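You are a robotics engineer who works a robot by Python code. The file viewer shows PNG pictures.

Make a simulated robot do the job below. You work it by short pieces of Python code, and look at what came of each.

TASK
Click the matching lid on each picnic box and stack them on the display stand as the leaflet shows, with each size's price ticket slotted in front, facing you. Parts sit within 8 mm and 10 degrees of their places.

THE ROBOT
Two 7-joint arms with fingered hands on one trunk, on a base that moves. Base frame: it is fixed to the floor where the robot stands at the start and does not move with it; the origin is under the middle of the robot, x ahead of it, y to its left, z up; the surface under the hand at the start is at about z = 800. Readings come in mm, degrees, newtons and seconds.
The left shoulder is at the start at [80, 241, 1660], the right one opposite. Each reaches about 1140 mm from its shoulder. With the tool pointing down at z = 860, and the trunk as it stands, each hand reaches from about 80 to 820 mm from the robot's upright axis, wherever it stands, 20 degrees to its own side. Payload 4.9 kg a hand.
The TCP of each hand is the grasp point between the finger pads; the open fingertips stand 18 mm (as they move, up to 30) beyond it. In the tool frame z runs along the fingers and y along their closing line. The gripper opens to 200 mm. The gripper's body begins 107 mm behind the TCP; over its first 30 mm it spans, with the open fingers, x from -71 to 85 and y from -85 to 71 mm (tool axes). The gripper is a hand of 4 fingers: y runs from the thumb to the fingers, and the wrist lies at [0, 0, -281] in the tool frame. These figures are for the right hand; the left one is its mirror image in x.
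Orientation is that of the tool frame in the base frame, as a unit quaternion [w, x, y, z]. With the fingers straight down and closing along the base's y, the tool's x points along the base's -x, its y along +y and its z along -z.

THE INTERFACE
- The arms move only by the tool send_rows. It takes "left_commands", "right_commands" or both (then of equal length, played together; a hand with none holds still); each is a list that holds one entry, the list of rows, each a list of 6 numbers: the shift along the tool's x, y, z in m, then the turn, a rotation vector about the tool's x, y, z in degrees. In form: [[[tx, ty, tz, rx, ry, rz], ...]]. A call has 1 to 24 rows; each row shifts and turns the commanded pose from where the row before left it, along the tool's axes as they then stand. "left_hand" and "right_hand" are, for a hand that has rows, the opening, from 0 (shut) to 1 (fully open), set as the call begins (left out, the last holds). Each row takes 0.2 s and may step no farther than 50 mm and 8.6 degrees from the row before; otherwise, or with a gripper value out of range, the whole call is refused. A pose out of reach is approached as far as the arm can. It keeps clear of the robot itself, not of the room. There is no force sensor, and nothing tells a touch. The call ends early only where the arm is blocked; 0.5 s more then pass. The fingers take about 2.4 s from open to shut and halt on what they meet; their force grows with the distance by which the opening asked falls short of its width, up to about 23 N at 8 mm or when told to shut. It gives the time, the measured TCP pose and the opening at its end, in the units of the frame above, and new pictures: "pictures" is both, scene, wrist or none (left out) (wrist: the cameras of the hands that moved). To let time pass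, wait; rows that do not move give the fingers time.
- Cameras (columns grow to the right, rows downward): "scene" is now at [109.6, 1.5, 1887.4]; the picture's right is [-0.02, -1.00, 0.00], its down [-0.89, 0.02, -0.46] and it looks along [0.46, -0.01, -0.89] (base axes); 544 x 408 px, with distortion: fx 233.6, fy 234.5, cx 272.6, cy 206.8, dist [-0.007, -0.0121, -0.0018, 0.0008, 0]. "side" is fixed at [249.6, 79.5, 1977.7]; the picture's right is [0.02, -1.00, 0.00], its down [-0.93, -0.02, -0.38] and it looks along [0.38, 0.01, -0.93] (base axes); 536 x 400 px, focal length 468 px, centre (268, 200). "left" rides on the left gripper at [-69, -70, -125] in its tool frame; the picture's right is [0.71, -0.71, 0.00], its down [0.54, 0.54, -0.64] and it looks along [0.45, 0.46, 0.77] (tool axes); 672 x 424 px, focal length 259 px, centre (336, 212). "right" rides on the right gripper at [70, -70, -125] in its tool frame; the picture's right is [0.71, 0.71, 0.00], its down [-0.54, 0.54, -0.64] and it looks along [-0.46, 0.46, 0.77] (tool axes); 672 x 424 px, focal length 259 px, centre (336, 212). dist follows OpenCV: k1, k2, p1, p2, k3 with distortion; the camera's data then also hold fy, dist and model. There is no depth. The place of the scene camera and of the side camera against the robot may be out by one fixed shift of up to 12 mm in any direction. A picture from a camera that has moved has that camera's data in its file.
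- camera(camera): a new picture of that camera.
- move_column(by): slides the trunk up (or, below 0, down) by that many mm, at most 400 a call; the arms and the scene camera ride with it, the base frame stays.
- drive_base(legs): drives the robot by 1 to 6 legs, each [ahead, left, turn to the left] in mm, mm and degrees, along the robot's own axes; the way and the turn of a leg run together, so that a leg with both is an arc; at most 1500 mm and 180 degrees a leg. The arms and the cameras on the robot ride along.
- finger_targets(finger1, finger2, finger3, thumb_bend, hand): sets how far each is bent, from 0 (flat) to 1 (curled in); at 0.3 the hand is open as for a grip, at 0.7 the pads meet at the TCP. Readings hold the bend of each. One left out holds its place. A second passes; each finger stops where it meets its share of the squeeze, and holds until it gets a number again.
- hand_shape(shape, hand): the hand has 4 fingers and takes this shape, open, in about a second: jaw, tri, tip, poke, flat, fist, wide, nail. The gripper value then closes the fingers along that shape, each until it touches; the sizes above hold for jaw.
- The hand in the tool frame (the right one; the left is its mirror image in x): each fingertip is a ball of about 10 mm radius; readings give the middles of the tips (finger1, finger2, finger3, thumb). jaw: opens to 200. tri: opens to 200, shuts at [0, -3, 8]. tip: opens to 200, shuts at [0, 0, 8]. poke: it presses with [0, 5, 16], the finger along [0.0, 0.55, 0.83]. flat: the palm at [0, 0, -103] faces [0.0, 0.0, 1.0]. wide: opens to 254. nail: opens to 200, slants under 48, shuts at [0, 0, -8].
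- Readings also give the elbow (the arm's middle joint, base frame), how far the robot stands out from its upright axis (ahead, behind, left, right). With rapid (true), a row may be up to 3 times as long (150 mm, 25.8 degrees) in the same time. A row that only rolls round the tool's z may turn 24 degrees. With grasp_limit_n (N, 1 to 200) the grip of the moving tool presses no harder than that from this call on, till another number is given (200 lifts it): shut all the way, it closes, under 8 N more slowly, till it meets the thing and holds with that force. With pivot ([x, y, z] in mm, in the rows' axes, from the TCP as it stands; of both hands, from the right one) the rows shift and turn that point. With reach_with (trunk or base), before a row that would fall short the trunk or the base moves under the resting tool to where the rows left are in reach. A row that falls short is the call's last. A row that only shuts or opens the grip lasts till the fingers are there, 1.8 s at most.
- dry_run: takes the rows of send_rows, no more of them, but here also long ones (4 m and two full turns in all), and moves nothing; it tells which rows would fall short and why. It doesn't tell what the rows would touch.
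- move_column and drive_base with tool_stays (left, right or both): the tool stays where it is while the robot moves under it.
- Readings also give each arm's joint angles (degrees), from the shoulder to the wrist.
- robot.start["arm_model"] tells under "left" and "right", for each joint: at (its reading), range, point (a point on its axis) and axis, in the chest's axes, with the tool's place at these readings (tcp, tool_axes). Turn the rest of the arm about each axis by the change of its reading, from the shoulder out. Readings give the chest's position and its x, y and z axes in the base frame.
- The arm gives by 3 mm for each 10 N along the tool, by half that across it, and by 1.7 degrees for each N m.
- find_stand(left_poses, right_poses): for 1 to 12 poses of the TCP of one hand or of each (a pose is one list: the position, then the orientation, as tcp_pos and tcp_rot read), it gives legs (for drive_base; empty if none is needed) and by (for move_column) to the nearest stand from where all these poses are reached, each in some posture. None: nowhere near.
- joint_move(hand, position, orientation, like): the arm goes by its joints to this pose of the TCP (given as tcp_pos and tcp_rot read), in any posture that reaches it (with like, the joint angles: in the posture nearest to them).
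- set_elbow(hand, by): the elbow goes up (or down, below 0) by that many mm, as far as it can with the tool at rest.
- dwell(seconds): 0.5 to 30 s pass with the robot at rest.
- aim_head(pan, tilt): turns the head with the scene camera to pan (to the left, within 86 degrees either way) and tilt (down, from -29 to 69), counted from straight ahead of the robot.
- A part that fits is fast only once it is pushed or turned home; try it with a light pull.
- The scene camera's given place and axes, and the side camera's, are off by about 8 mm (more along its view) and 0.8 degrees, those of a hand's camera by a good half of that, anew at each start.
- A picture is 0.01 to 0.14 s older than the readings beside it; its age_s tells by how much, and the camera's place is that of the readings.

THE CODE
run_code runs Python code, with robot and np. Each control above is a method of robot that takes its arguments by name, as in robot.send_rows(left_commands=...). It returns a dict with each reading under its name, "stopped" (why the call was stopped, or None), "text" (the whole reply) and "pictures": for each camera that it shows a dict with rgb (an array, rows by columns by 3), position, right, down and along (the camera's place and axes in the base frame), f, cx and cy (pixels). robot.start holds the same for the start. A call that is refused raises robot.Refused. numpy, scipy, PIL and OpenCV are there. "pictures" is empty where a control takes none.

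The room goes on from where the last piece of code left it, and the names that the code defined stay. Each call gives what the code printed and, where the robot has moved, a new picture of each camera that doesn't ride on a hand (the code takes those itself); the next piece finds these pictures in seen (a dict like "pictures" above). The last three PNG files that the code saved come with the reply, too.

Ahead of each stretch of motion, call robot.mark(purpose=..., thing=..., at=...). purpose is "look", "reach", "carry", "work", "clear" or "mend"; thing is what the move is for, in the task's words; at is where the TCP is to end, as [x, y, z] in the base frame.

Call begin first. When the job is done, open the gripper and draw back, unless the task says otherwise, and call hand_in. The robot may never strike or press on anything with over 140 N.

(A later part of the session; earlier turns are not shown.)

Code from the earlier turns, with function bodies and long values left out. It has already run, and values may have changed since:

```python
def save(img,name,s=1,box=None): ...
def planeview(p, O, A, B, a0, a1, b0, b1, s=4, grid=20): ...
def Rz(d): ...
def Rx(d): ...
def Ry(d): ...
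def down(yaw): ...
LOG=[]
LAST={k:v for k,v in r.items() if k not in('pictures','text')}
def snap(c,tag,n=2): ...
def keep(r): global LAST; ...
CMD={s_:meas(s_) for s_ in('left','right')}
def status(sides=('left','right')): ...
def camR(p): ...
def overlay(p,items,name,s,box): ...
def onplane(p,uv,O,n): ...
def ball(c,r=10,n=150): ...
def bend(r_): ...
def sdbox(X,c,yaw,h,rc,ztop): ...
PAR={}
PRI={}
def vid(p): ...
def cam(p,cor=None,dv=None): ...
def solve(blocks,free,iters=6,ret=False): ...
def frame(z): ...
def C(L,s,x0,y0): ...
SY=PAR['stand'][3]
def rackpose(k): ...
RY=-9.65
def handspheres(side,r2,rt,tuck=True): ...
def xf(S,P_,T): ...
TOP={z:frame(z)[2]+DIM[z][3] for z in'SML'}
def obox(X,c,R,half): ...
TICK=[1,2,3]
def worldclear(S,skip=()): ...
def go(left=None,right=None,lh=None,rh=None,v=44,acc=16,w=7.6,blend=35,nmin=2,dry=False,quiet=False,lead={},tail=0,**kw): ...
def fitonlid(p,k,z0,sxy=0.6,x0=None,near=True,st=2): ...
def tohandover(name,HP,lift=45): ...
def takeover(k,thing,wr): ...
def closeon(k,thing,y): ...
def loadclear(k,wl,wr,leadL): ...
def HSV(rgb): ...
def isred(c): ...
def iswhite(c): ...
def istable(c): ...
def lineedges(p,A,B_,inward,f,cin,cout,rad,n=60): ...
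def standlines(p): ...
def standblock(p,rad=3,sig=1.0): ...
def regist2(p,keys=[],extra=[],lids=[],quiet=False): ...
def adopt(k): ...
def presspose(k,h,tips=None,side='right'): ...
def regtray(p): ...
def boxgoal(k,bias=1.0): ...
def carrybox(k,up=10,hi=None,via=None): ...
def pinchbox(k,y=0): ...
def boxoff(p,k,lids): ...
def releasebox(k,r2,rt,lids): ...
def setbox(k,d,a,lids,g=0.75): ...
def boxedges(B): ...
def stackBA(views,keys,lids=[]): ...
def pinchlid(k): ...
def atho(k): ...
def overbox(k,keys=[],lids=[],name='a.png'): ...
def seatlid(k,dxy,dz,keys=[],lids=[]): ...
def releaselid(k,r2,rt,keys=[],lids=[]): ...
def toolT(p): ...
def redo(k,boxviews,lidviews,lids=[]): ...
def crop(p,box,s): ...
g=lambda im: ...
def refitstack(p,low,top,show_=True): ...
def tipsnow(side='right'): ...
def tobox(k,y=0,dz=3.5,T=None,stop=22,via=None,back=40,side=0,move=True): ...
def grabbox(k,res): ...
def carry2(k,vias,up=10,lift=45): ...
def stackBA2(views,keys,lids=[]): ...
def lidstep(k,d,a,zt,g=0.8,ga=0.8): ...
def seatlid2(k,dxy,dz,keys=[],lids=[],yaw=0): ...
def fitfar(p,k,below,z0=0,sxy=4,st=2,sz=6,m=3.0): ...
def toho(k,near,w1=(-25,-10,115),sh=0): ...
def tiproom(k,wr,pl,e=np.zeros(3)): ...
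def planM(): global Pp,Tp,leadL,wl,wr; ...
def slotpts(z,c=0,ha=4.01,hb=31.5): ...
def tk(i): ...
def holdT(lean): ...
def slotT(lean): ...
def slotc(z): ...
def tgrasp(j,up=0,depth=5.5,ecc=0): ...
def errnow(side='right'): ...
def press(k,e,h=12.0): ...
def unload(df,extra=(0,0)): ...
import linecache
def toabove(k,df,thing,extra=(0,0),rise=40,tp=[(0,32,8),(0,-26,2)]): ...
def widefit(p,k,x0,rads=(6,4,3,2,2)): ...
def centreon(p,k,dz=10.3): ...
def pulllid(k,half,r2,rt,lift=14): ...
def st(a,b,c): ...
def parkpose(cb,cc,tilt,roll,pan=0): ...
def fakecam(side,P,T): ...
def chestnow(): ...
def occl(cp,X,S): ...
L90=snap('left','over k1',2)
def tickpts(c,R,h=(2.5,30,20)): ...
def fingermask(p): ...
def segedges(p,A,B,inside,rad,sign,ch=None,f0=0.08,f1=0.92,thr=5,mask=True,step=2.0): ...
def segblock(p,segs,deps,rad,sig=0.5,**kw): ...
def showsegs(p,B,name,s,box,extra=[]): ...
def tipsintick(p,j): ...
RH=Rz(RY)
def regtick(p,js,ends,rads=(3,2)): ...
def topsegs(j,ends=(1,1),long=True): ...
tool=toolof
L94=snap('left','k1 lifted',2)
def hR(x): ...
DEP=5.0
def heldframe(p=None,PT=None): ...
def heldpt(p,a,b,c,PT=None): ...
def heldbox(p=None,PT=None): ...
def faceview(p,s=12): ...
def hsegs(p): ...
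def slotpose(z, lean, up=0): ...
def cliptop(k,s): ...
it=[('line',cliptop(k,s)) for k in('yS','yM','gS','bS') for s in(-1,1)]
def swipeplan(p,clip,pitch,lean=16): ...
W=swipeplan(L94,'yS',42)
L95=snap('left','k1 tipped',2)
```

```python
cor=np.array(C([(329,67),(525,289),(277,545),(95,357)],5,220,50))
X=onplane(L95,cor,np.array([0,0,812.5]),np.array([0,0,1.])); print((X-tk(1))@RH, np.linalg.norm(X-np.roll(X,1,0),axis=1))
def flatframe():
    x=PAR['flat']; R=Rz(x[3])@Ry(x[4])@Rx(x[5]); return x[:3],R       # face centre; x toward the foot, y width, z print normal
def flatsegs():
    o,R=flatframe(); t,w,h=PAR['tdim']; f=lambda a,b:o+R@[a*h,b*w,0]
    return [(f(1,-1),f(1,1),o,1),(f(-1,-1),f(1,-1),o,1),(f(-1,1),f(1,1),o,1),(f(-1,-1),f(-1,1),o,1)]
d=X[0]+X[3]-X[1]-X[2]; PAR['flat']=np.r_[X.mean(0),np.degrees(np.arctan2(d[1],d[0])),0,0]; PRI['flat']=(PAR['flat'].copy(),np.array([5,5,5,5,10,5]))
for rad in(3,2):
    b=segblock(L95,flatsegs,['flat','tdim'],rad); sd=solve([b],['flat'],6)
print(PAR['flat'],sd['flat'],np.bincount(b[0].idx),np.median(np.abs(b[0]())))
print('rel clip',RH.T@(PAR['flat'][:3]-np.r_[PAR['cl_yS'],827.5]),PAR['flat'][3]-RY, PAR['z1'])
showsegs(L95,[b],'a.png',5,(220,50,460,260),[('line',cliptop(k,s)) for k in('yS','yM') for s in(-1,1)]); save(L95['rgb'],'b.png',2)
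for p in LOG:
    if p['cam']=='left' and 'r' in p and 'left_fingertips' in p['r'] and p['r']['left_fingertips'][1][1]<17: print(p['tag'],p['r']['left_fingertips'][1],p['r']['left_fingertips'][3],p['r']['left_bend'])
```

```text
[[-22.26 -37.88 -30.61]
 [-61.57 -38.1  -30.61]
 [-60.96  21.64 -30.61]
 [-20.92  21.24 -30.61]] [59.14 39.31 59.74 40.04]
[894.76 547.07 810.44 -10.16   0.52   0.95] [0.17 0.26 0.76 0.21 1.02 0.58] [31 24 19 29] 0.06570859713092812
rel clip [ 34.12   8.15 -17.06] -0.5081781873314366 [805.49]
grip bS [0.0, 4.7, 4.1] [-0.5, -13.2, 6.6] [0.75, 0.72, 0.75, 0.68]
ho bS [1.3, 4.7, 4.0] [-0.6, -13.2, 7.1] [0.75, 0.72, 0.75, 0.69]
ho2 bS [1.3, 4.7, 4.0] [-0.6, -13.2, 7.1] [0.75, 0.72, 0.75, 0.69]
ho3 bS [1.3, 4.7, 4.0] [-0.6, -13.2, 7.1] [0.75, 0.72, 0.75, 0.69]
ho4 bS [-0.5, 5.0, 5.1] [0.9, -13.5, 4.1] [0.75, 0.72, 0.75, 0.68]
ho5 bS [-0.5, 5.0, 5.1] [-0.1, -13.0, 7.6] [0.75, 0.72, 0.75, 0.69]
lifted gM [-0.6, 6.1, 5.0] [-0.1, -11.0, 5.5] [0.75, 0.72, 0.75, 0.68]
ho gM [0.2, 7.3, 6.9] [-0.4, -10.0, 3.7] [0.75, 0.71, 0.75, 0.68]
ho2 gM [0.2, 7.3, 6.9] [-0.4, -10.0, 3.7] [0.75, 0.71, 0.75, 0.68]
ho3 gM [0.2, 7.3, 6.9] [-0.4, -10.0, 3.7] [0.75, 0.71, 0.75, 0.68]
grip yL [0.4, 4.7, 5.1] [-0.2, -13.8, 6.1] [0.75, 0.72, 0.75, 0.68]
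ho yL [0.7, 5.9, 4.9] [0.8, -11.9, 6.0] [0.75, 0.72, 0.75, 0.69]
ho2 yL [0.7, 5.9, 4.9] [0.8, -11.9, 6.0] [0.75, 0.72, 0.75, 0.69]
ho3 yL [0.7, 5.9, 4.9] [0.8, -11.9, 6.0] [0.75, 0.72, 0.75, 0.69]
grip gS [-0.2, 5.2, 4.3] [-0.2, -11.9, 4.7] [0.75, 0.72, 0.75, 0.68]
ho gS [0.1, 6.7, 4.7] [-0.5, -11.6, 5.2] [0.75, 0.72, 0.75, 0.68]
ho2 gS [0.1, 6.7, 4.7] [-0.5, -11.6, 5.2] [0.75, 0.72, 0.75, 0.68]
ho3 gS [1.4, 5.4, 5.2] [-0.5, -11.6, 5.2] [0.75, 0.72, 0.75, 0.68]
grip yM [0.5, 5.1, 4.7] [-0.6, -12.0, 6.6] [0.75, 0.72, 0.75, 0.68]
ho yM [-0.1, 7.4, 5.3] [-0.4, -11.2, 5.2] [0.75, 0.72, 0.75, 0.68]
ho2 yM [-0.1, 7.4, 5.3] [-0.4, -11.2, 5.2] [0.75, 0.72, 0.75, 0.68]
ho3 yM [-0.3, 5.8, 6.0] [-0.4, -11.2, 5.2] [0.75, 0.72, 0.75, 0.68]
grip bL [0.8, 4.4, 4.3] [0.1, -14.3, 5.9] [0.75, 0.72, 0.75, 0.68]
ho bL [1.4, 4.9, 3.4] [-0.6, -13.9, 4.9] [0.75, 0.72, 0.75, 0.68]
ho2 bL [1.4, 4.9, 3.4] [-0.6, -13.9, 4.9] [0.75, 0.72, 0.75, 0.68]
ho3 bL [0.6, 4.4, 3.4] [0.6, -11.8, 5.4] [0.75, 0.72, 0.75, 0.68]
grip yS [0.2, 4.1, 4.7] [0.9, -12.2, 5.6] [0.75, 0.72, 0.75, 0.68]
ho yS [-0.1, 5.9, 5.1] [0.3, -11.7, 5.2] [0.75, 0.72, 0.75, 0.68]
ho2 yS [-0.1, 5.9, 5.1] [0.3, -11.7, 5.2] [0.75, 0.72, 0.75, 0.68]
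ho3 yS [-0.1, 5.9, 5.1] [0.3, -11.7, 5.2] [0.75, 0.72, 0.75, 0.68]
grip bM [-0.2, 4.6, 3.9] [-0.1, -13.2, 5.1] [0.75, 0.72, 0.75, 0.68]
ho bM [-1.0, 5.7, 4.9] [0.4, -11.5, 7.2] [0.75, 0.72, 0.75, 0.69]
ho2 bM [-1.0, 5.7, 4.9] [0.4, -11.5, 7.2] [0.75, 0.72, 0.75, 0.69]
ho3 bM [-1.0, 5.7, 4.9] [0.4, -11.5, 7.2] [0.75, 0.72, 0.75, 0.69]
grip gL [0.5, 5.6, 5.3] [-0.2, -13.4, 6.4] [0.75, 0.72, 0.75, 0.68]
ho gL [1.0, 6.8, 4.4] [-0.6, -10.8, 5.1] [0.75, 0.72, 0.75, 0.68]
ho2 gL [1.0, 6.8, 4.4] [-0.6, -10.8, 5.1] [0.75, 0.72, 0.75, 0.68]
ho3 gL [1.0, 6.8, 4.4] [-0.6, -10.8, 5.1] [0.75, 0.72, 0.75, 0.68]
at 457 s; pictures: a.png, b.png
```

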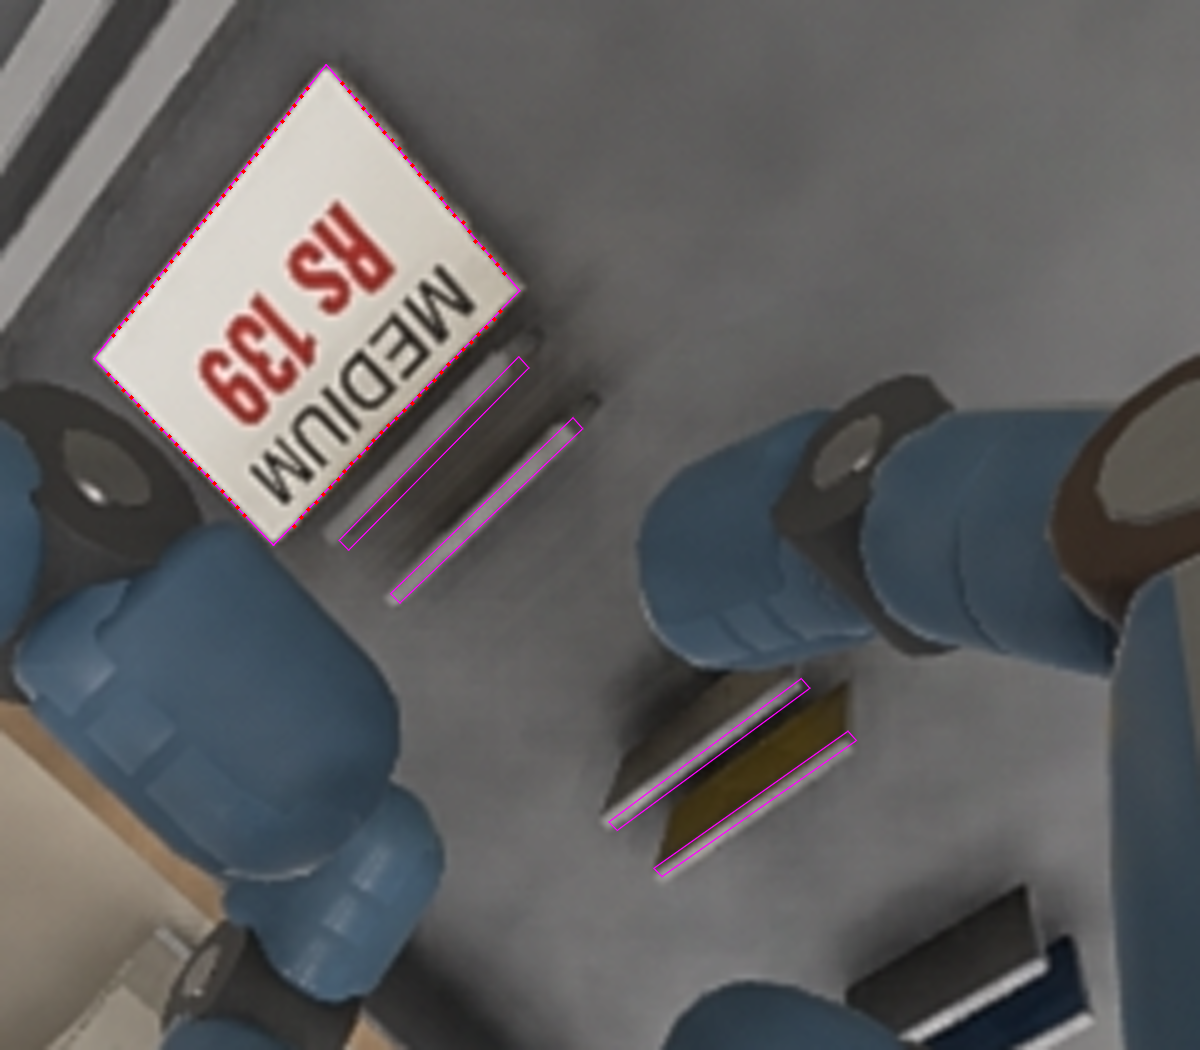

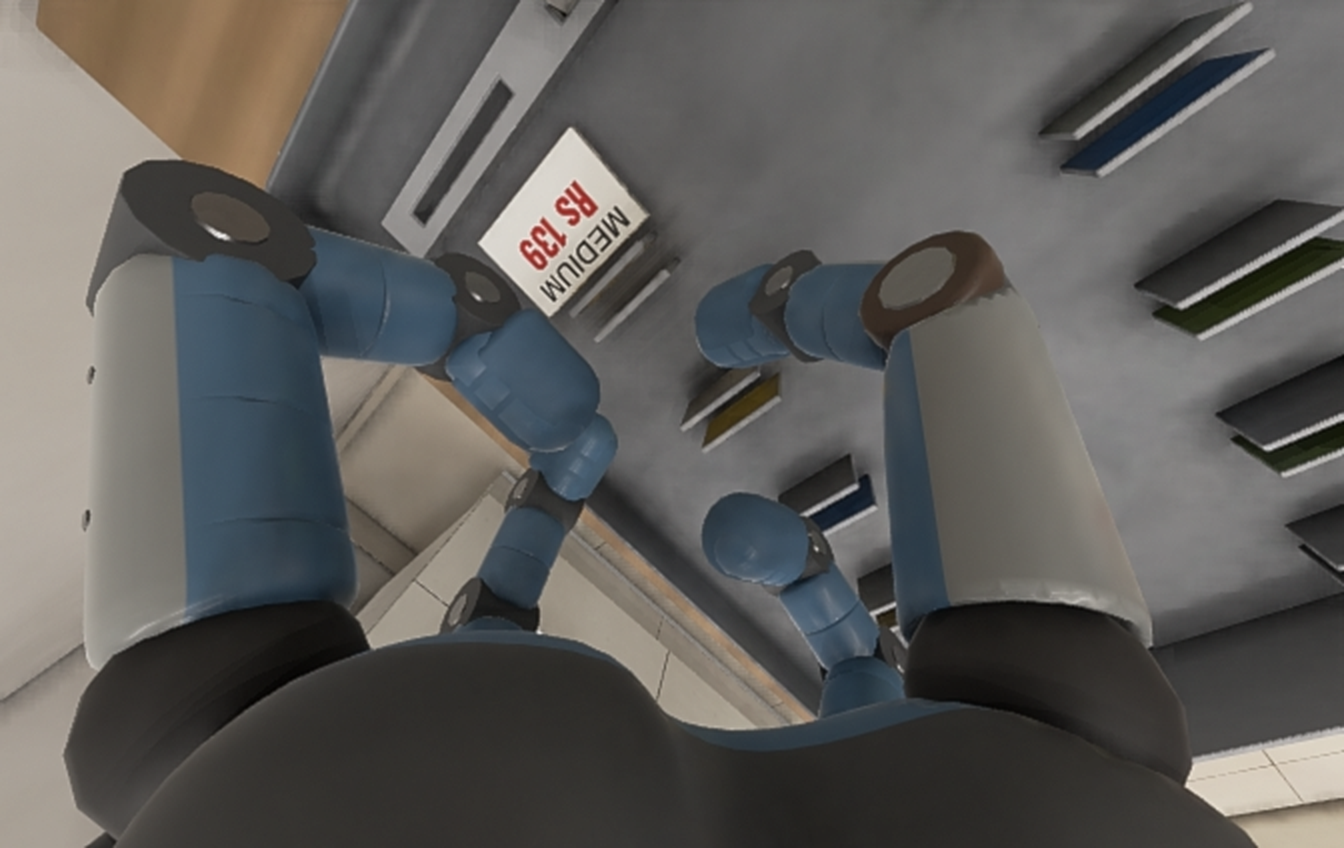

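```python
ks=sorted([k for k in linecache.cache if k.startswith('code') and k[4:].isdigit()],key=lambda s:int(s[4:]))
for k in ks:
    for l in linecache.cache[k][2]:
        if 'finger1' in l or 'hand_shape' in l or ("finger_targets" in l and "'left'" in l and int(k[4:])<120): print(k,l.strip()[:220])
for n in('tBL','tBR','tFL','tFR','wL','wR'): print(n,(RH.T@(PAR['pt_'+n]-np.r_[PAR['cl_yS'],805.5])).round(1))
print(robot.start['text'][:200] if 'text' in robot.start else '')
print([k for k in robot.start])
```

```text
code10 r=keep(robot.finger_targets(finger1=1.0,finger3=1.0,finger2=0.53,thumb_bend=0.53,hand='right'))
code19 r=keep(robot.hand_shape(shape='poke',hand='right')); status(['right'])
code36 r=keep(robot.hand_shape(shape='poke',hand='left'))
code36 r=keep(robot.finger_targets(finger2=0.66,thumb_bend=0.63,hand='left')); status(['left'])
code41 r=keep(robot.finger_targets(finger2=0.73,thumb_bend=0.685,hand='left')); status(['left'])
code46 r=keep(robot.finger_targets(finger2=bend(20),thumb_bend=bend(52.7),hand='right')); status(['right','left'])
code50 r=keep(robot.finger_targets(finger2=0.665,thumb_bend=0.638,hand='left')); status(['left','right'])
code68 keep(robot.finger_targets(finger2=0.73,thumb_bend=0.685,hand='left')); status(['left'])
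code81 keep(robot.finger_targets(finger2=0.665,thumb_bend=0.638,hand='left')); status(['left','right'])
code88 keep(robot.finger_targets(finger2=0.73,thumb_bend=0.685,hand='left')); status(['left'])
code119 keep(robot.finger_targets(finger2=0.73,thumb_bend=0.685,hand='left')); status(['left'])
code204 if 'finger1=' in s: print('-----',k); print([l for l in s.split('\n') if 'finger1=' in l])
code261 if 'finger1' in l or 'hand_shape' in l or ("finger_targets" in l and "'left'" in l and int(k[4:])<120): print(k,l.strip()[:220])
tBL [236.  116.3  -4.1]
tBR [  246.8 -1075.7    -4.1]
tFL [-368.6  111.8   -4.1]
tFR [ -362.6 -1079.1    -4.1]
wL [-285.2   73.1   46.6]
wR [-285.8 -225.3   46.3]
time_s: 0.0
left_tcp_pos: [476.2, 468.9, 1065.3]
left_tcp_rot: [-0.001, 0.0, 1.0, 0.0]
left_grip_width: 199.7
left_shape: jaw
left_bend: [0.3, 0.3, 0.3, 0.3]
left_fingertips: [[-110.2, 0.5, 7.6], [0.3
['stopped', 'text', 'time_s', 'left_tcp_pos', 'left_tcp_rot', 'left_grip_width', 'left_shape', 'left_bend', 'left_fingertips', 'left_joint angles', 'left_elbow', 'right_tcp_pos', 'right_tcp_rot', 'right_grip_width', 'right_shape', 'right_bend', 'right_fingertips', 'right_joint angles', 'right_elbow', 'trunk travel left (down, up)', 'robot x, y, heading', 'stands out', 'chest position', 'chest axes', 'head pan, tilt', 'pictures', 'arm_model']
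at 457 s; pictures: none, as the robot has not moved
```

```python
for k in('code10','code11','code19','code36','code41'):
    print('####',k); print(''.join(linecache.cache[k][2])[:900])
for p in LOG[:40]:
    if 'r' in p and 'right_fingertips' in p['r']: print(p['tag'],p['cam'],p['r']['right_shape'],p['r']['right_bend'],p['r']['right_fingertips'])
O=np.r_[PAR['cl_yS'],805.5]
ps=snap('side','flat',2)
save(planeview(cam(ps),O+[0,0,12],-RH[:,1],-RH[:,0],-140,280,-170,330,2.5,40),'a.png')
```

```text
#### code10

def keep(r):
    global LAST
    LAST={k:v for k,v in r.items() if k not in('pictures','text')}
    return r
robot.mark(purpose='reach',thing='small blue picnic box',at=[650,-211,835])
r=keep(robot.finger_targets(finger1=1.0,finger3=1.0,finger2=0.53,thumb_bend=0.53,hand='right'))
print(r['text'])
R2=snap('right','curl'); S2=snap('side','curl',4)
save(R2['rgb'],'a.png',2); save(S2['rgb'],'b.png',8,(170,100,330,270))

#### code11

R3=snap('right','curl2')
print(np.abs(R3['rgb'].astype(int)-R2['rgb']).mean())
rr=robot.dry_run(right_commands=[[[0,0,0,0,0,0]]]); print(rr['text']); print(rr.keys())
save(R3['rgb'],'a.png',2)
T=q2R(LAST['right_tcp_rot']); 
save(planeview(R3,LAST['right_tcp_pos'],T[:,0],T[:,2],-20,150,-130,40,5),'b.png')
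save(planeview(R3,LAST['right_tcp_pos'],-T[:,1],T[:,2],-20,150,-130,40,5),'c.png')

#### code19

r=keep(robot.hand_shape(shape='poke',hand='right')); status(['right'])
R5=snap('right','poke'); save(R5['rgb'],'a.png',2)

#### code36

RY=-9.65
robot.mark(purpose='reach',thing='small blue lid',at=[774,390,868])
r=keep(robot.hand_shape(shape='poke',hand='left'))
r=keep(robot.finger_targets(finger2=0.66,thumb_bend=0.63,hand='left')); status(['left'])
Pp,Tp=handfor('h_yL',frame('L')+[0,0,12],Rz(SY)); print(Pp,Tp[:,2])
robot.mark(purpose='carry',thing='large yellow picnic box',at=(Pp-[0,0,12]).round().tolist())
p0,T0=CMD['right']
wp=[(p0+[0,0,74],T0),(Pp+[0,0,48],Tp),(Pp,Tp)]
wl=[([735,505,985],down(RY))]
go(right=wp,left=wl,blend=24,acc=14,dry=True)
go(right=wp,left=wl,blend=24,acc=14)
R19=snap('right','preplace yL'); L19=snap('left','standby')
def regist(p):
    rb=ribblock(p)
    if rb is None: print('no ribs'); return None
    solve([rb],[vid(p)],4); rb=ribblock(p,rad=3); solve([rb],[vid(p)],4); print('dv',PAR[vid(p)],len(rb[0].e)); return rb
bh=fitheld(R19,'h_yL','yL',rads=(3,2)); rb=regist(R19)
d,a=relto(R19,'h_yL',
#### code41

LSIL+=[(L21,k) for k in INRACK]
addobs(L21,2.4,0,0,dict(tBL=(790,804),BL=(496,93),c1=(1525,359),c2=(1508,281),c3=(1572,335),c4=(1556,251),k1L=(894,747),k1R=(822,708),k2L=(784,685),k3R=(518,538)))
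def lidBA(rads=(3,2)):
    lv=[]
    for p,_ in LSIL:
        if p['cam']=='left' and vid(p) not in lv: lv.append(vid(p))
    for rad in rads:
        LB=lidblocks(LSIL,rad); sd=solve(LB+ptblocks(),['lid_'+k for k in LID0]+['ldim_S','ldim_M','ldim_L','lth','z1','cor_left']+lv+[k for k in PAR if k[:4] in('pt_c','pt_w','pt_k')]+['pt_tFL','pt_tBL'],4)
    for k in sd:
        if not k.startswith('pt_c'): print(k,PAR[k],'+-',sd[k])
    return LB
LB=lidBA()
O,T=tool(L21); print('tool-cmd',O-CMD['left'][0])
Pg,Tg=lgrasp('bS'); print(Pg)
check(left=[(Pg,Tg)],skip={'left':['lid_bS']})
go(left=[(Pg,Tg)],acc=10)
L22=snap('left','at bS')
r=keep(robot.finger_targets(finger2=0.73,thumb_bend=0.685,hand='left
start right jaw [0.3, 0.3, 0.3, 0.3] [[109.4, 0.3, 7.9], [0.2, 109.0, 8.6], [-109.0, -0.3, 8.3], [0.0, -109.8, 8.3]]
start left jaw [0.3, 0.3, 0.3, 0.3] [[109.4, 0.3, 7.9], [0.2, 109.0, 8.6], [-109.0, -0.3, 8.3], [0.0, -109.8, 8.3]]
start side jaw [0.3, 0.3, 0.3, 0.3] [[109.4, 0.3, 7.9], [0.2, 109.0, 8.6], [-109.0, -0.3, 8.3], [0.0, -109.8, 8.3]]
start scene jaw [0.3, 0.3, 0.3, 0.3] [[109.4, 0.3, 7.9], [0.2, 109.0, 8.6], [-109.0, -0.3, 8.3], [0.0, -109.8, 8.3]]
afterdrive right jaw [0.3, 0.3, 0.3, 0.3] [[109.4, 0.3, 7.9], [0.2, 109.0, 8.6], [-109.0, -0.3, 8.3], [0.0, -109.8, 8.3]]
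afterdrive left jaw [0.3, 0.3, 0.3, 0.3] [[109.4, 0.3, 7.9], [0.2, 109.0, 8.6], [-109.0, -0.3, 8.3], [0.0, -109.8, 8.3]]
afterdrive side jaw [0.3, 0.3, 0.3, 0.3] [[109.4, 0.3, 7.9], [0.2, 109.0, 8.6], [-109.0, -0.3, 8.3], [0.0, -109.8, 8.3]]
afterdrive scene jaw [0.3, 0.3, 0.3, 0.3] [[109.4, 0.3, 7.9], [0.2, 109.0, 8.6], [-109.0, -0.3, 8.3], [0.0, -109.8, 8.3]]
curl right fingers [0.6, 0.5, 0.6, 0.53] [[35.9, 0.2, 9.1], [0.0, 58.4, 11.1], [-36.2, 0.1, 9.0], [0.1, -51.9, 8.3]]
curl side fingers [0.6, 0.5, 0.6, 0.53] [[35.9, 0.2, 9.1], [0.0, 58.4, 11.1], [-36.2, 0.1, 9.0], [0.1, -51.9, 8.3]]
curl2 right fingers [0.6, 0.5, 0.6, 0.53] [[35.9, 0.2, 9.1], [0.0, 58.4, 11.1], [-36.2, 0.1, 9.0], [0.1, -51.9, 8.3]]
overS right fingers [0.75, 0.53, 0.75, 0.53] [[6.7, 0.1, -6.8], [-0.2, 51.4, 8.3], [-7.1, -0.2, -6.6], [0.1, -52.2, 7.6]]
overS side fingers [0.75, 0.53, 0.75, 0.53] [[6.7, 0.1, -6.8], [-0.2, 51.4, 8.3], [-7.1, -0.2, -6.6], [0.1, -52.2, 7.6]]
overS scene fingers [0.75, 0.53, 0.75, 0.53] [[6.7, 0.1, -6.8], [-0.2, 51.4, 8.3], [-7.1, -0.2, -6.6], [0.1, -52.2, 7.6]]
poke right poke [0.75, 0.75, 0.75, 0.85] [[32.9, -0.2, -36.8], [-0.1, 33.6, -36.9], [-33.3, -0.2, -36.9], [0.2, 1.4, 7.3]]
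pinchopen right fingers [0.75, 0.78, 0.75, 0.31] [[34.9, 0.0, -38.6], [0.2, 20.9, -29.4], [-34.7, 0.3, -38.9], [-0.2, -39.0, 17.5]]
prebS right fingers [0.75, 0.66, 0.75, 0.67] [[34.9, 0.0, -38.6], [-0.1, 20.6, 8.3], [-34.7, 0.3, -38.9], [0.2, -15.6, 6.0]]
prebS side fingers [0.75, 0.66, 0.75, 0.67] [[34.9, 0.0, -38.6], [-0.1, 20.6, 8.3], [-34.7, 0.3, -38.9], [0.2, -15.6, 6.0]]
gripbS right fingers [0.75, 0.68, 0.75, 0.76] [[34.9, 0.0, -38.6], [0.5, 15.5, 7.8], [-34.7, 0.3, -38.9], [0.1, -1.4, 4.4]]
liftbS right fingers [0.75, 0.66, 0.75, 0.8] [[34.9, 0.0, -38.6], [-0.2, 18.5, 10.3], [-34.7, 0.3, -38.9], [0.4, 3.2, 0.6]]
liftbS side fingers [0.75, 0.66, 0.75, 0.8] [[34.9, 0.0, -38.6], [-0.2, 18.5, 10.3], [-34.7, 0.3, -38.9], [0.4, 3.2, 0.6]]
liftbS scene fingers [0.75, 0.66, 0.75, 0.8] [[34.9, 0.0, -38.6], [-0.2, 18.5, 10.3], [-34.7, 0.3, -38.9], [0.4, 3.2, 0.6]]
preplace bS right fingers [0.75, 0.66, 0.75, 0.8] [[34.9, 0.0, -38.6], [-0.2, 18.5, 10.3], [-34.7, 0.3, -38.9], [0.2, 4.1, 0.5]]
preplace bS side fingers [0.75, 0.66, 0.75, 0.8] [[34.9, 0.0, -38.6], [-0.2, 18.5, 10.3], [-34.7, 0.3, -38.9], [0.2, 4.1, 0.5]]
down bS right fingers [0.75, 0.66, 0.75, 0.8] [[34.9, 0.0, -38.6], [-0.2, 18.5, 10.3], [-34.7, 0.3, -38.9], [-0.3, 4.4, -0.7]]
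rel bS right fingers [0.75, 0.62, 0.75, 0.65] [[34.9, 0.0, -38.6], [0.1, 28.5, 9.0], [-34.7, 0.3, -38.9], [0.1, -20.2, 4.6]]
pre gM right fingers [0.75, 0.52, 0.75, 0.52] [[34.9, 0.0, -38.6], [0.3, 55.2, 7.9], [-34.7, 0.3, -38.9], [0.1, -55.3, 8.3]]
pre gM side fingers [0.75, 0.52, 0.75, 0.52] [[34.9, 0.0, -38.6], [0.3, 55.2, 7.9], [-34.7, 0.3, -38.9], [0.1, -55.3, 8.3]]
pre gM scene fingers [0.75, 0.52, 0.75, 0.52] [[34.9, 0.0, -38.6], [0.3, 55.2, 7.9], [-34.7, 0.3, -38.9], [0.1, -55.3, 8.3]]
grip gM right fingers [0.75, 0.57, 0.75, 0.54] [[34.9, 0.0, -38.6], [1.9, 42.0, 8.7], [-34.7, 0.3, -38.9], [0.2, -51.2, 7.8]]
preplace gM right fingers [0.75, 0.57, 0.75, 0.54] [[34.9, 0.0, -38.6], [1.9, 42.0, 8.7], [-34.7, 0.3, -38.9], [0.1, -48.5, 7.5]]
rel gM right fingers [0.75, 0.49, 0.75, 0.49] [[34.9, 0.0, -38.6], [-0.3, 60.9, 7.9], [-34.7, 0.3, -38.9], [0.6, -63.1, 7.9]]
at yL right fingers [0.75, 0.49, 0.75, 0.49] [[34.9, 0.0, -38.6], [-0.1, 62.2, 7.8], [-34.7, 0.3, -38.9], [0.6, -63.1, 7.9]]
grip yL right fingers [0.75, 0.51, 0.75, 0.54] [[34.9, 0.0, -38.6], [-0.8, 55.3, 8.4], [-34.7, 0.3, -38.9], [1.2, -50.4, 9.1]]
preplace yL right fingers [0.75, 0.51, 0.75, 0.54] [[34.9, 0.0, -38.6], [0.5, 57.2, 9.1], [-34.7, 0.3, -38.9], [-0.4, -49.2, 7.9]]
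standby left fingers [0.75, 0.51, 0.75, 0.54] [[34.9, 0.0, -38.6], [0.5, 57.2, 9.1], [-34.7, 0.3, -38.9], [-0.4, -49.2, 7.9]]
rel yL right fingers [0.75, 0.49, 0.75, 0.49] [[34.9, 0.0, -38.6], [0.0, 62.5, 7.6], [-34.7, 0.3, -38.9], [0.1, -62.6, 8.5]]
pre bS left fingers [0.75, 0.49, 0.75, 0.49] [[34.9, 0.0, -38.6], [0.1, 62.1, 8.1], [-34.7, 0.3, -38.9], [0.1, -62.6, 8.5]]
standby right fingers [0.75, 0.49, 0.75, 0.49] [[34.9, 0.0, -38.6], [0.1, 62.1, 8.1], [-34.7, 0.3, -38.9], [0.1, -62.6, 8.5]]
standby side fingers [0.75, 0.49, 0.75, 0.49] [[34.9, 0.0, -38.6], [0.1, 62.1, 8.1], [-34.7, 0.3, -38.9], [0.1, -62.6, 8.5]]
at 457 s; pictures: a.png
```

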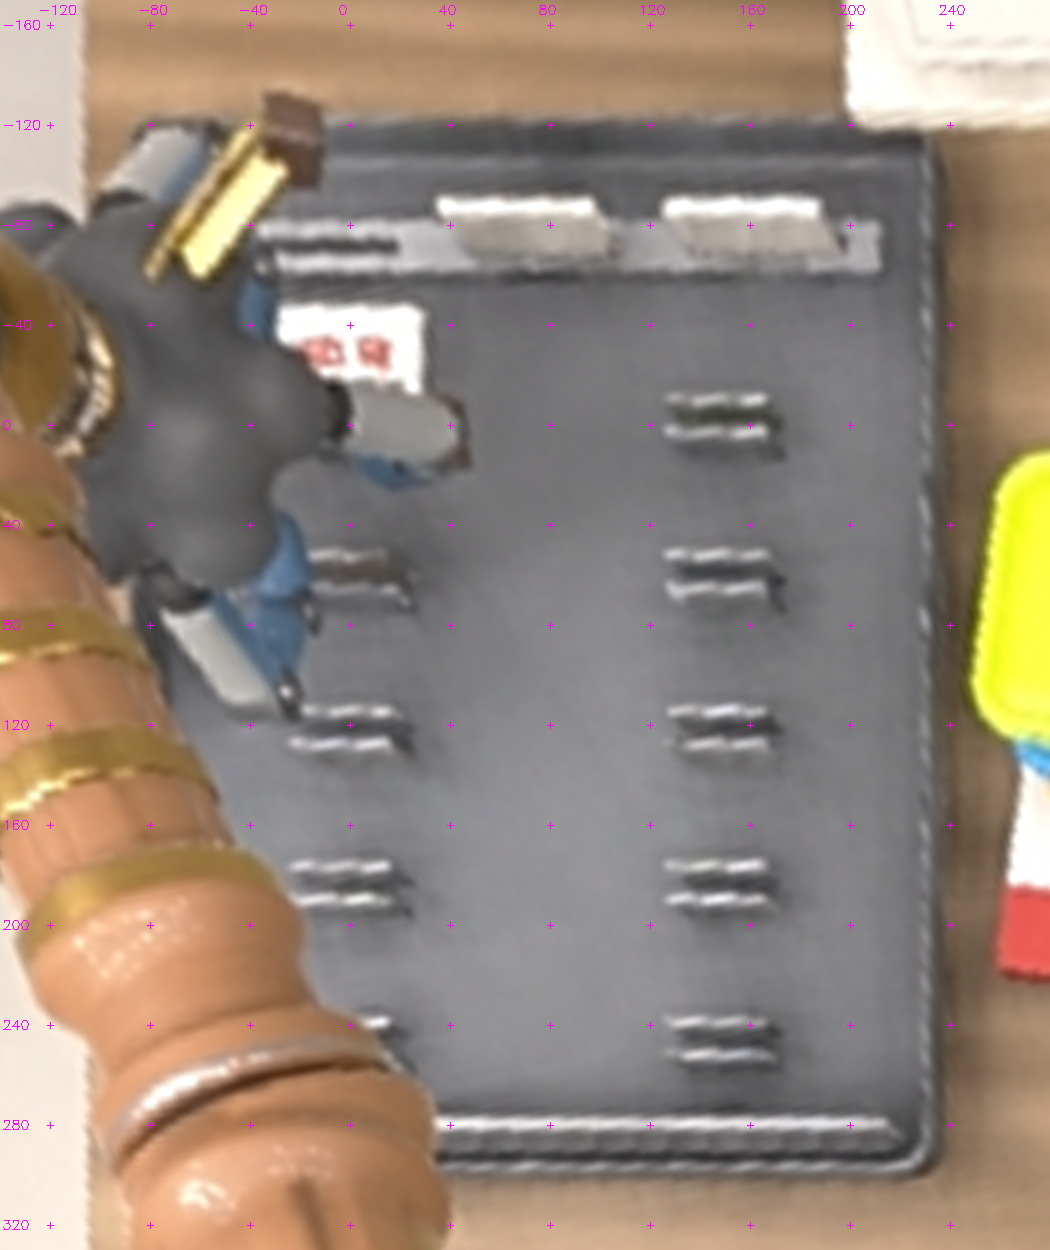

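```python
CL0=np.r_[PAR['cl_yS'],805.5]
def trayclear(S):
    X=(S[:,:3]-CL0)@RH; out={}
    for i in range(5):
        for j,b_ in enumerate((0.8,-149.5)):
            out['clip%d%d'%(i,j)]=obox(X,np.array([-61.6*i,b_,11]),np.eye(3),np.array([8.3,21,11]))-S[:,3]
    out['holder']=obox(X,np.array([75.5,-74,3.5]),np.eye(3),np.array([10,133,3.5]))-S[:,3]
    out['rimL']=obox(X,np.array([-90,84,8]),np.eye(3),np.array([210,4,9]))-S[:,3]
    out['floor']=X[:,2]-S[:,3]
    return {k:(round(float(v.min()),1),int(v.argmin())) for k,v in out.items() if v.min()<12}
def flatgrasp(lean,ecc,h=9.0,dep=7):
    o,R=flatframe(); T=Rz(PAR['flat'][3])@Ry(-lean)@down(90)
    ax=np.r_[(o+R@[-20+dep,0,0])[:2],805.5+h]
    return ax+ecc*T[:,1]-7*T[:,2],T
for ln,ecc in((25,26),(25,29),(27,29),(23,29)):
    P_,T_=flatgrasp(ln,ecc); S=xf(handspheres('left',38-ecc+7,38+ecc+8),P_,T_)
    print(ln,ecc,P_.round(1),trayclear(S),'tucked over floor',(S[48:-21,2]-S[48:-21,3]).min()-805.5)
print(len(S)); P_,T_=flatgrasp(26,28); go(left=[(P_+[0,0,25],T_),(P_,T_)],dry=True)
# tucked finger model against the picture
O,T=tool(L95); HSl=xf(handspheres('left',37.8,29.3),O,T)
overlay(L95,[('hull',s[:3]+(ball(np.zeros(3)))*s[3]/10) for s in HSl[48:-18:2] if ((s[:3]-L95['position'])@camR(L95))[2]>30],'a.png',2,(0,0,672,424))
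```

```text
25 26 [883.6 575.5 820.8] {'clip00': (11.2, 24), 'clip10': (1.2, 54), 'rimL': (1.5, 8), 'floor': (-2.4, 0)} tucked over floor 2.3962977912489123
25 29 [884.2 578.4 820.8] {'clip00': (11.2, 24), 'clip10': (4.2, 54), 'rimL': (1.2, 8), 'floor': (-2.4, 0)} tucked over floor 2.3962977912489123
27 29 [883.9 578.5 820.7] {'clip00': (11.3, 24), 'clip10': (4.2, 54), 'rimL': (0.9, 8), 'floor': (-2.4, 0)} tucked over floor 0.07176631332242778
23 29 [884.4 578.4 820.9] {'clip00': (11.2, 24), 'clip10': (4.2, 54), 'rimL': (1.5, 8), 'floor': (-2.4, 0)} tucked over floor 4.714254711552599
96
4 rows: in reach
at 457 s; pictures: scene, side, a.png
```

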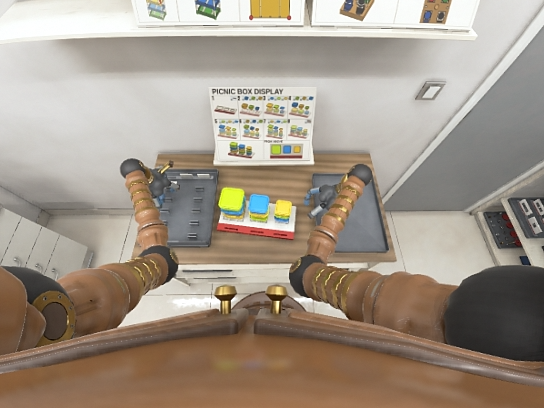

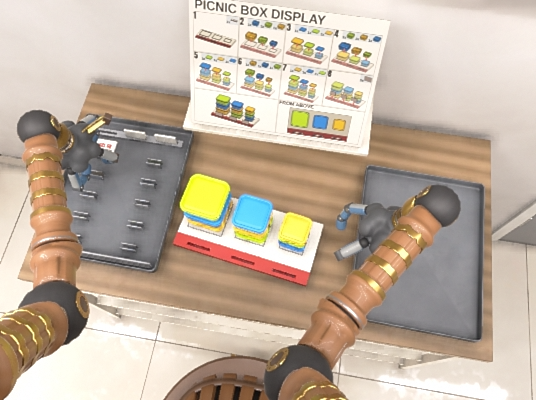

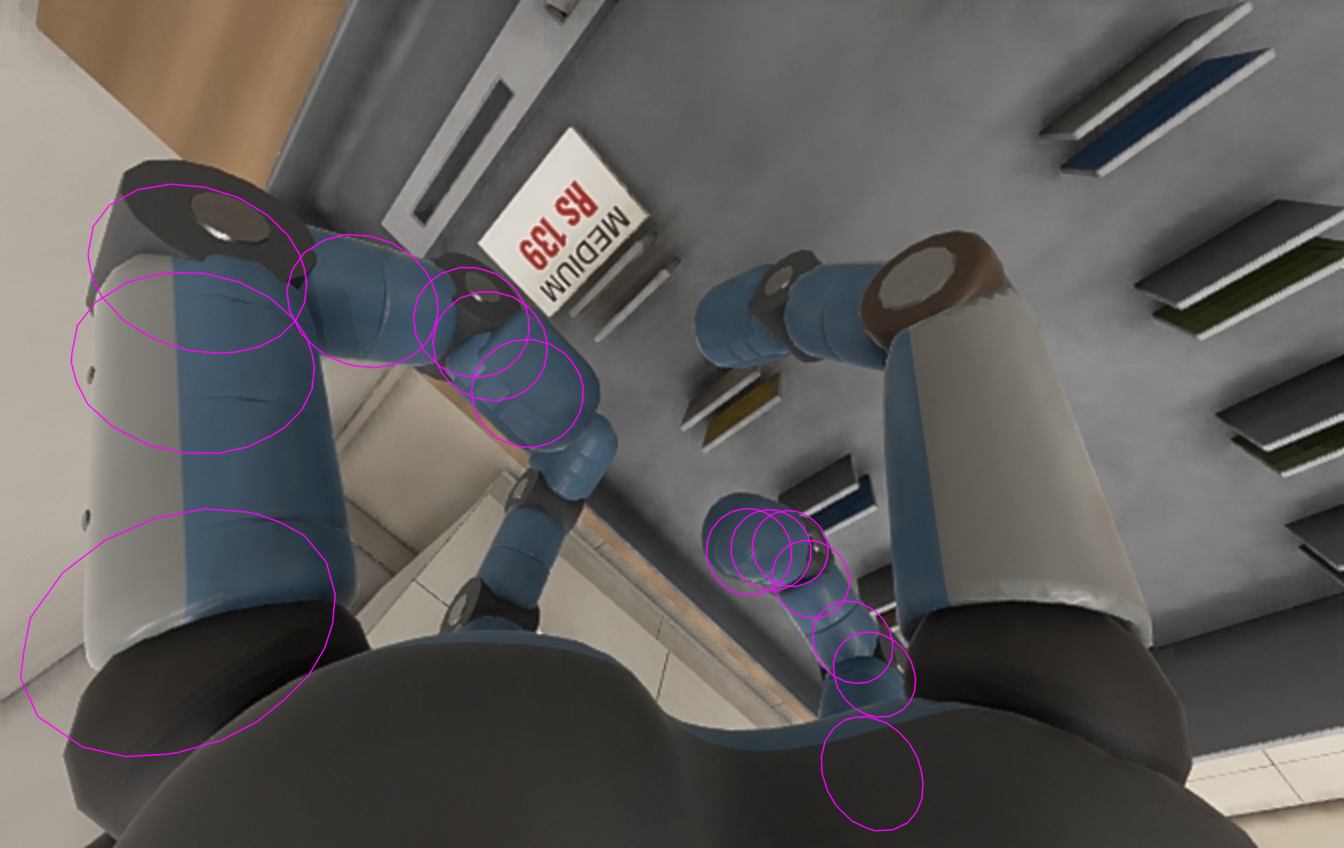

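```python
Pg,Tg=flatgrasp(25,28); el=np.array([2.2,-2.6,2.0])
robot.mark(purpose='mend',thing='medium price ticket (pick it up again)',at=Pg.round().tolist())
keep(robot.finger_targets(finger2=bend(16),thumb_bend=bend(76),hand='left')); status(['left'])
Tc=Rz(0.5)@Tg
go(left=[(Pg-el+[0,0,42]+RH@[-8,-3,0],Tc),(Pg-el+[0,0,24],Tc)],v=20,acc=9,blend=10,tail=1)
L96=snap('left','over flat',2)
def regflat(p,free=False,rads=(4,2.5)):
    for rad in rads:
        b=segblock(p,flatsegs,['flat','tdim'],rad); sd=solve([b],['flat'] if free else [vid(p)],6)
    O,T=tool(p); o,R=flatframe(); R=Rz(PAR['flat'][3]); o=np.r_[o[:2],805.5]
    print('dv',PAR[vid(p)],np.bincount(b[0].idx),np.median(np.abs(b[0]())).round(2),'tool-cmd',O-CMD['left'][0]); print('tips from ticket centre/floor',[R.T@(O+T@np.array(LAST['left_fingertips'][i])-o) for i in(1,3)]); return b
PRI['flat']=(np.r_[PAR['flat'][:2],810.45,PAR['flat'][3],0,0],np.array([3,3,.2,3,.05,.05]))
b0=segblock(L95,flatsegs,['flat','tdim'],2); solve([b0],['flat'],5); print(PAR['flat'])
PRI[vid(L96)]=(np.zeros(6),np.array([1,1,1,.1,.1,.1])); b=regflat(L96); showsegs(L96,[b],'a.png',2,(0,0,672,424))
```

```text
left t 457.7 pos [828.5 547.4 865.9] err [ 2.   -3.39  2.6 ] rot err [ 0.18 -0.16 -0.54] w 79.7 fingers bend [0.75, 0.65, 0.75, 0.44] 
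   tips [[-34.7, -0.3, -37.7], [0.1, 20.8, 8.9], [34.2, -0.2, -39.1], [0.6, -74.8, 8.2]] q [16.4, 17.5, 12.8, 70.4, 4.0, -73.2, 60.2] chest z 1611.5
left t 459.3 pos [882.6 576.2 846.5] err [ 0.81 -3.84  3.66] rot err [ 0.   -0.06 -0.45] w 81.9 fingers bend [0.75, 0.67, 0.75, 0.43] 
   tips [[-34.7, -0.3, -37.7], [-0.6, 17.8, 8.5], [34.2, -0.2, -39.1], [-0.7, -77.5, 9.2]] q [19.6, 22.6, 14.6, 58.3, 9.7, -59.3, 51.9] chest z 1611.5
[894.71 547.04 810.56 -10.33   0.     0.02]
dv [ 0.39 -0.53  1.84 -0.04 -0.02 -0.01] [36 26 22 35] 0.31 tool-cmd [ 1.47 -3.59  4.78]
tips from ticket centre/floor [array([-12.43,  44.71,  34.72]), array([-11.73, -50.58,  33.99])]
at 459 s; pictures: scene, side, a.png
```

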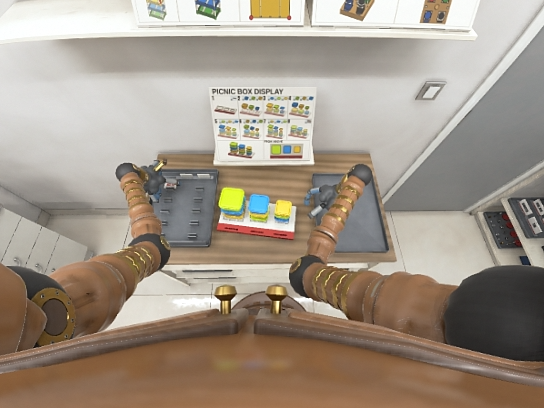

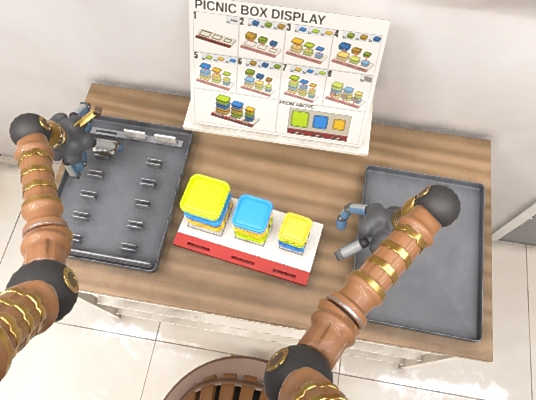

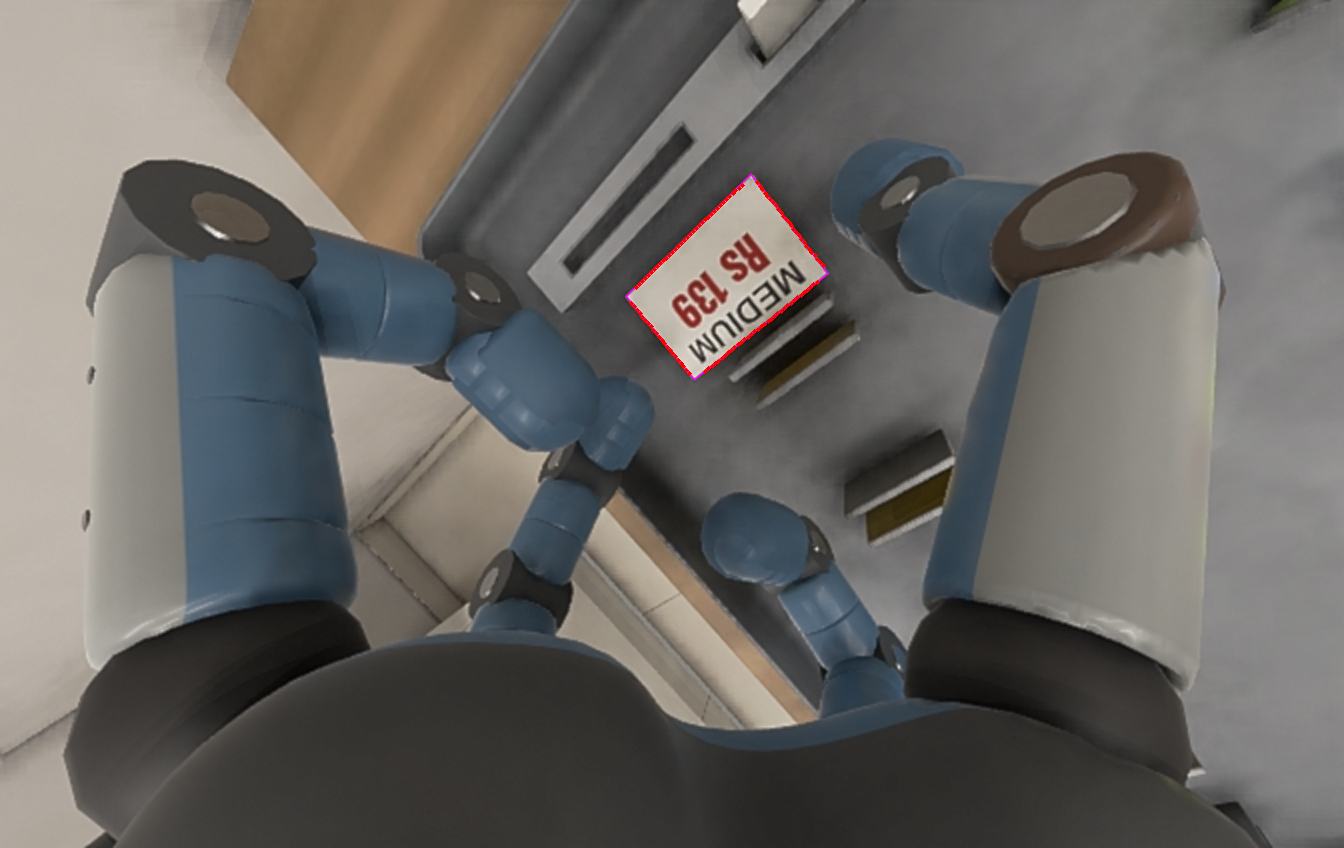

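```python
p0,T0=CMD['left']
go(left=[(p0+RH@[-0.5,1.2,0]+[0,0,-24.5],T0)],v=9,acc=5,tail=1)
L97=snap('left','round flat',2); PRI[vid(L97)]=(np.zeros(6),np.array([1,1,1,.1,.1,.1])); b=regflat(L97)
O,T=tool(L97); showsegs(L97,[b],'a.png',4,(260,40,530,300),[('hull',ball(O+T@np.array(LAST['left_fingertips'][i]))) for i in(1,3)])
```

```text
left t 460.7 pos [883.9 578.9 823.1] err [ 2.4  -2.41  4.76] rot err [ 0.41 -0.54 -0.34] w 81.0 fingers bend [0.75, 0.68, 0.75, 0.45] 
   tips [[-34.7, -0.3, -37.7], [-1.0, 16.4, 6.3], [34.2, -0.2, -39.1], [0.3, -76.5, 7.7]] q [20.3, 24.0, 14.8, 52.7, 10.0, -55.0, 50.4] chest z 1610.9
dv [-1.04  1.02  1.26 -0.03  0.02 -0.  ] [41 30 25 40] 0.34 tool-cmd [ 2.3  -2.9   6.46]
tips from ticket centre/floor [array([-12.87,  45.36,  14.13]), array([-12.83, -47.53,  11.8 ])]
at 461 s; pictures: scene, side, a.png
```

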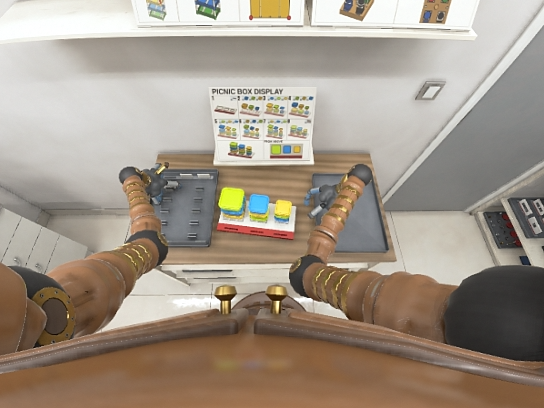

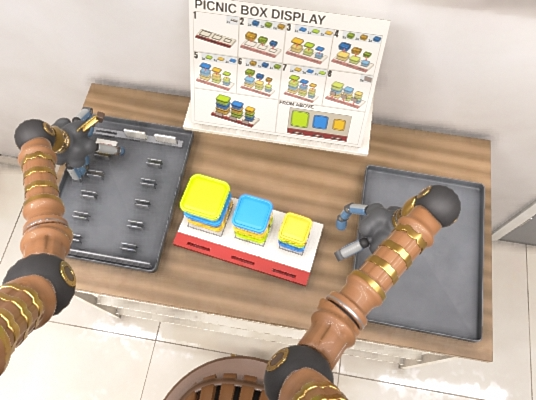

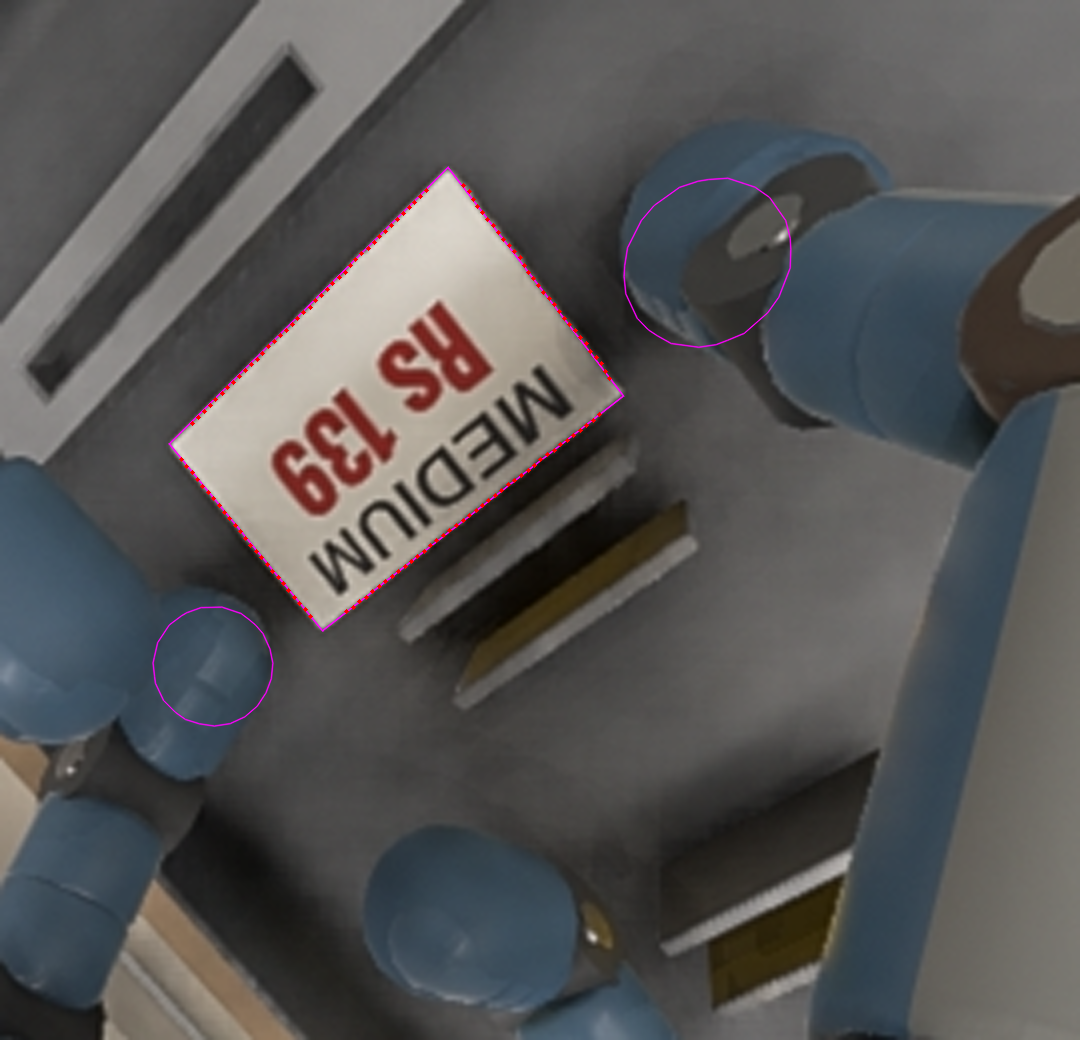

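```python
keep(robot.finger_targets(finger2=bend(4),thumb_bend=bend(64),hand='left')); status(['left'])
L98=snap('left','pinched flat',2); PAR[vid(L98)]=PAR[vid(L97)].copy()
PRI['flat']=(PAR['flat'].copy(),np.array([3,3,2,5,3,3])); FL0=PAR['flat'].copy(); b=regflat(L98,free=True); print(PAR['flat']-FL0)
O,T=tool(L98); showsegs(L98,[b],'a.png',4,(260,40,530,300),[('hull',ball(O+T@np.array(LAST['left_fingertips'][i]))) for i in(1,3)])
```

```text
left t 461.8 pos [883.4 577.  825.6] err [ 1.9  -4.31  7.26] rot err [ 0.29 -0.31 -0.26] w 76.4 fingers bend [0.75, 0.69, 0.75, 0.46] 
   tips [[-34.7, -0.3, -37.7], [1.8, 12.2, 8.2], [34.2, -0.2, -39.1], [-0.4, -70.7, 8.5]] q [20.3, 24.0, 14.8, 52.9, 10.0, -55.3, 50.4] chest z 1609.5
dv [-1.04  1.02  1.26 -0.03  0.02 -0.  ] [40  1  2 39] 0.13 tool-cmd [ 0.68 -1.96  7.78]
tips from ticket centre/floor [array([-16.17,  42.54,  12.49]), array([-12.31, -40.3 ,  12.81])]
[-0.98 -0.85 -1.01 -0.91  1.03 -0.12]
at 462 s; pictures: scene, side, a.png
```

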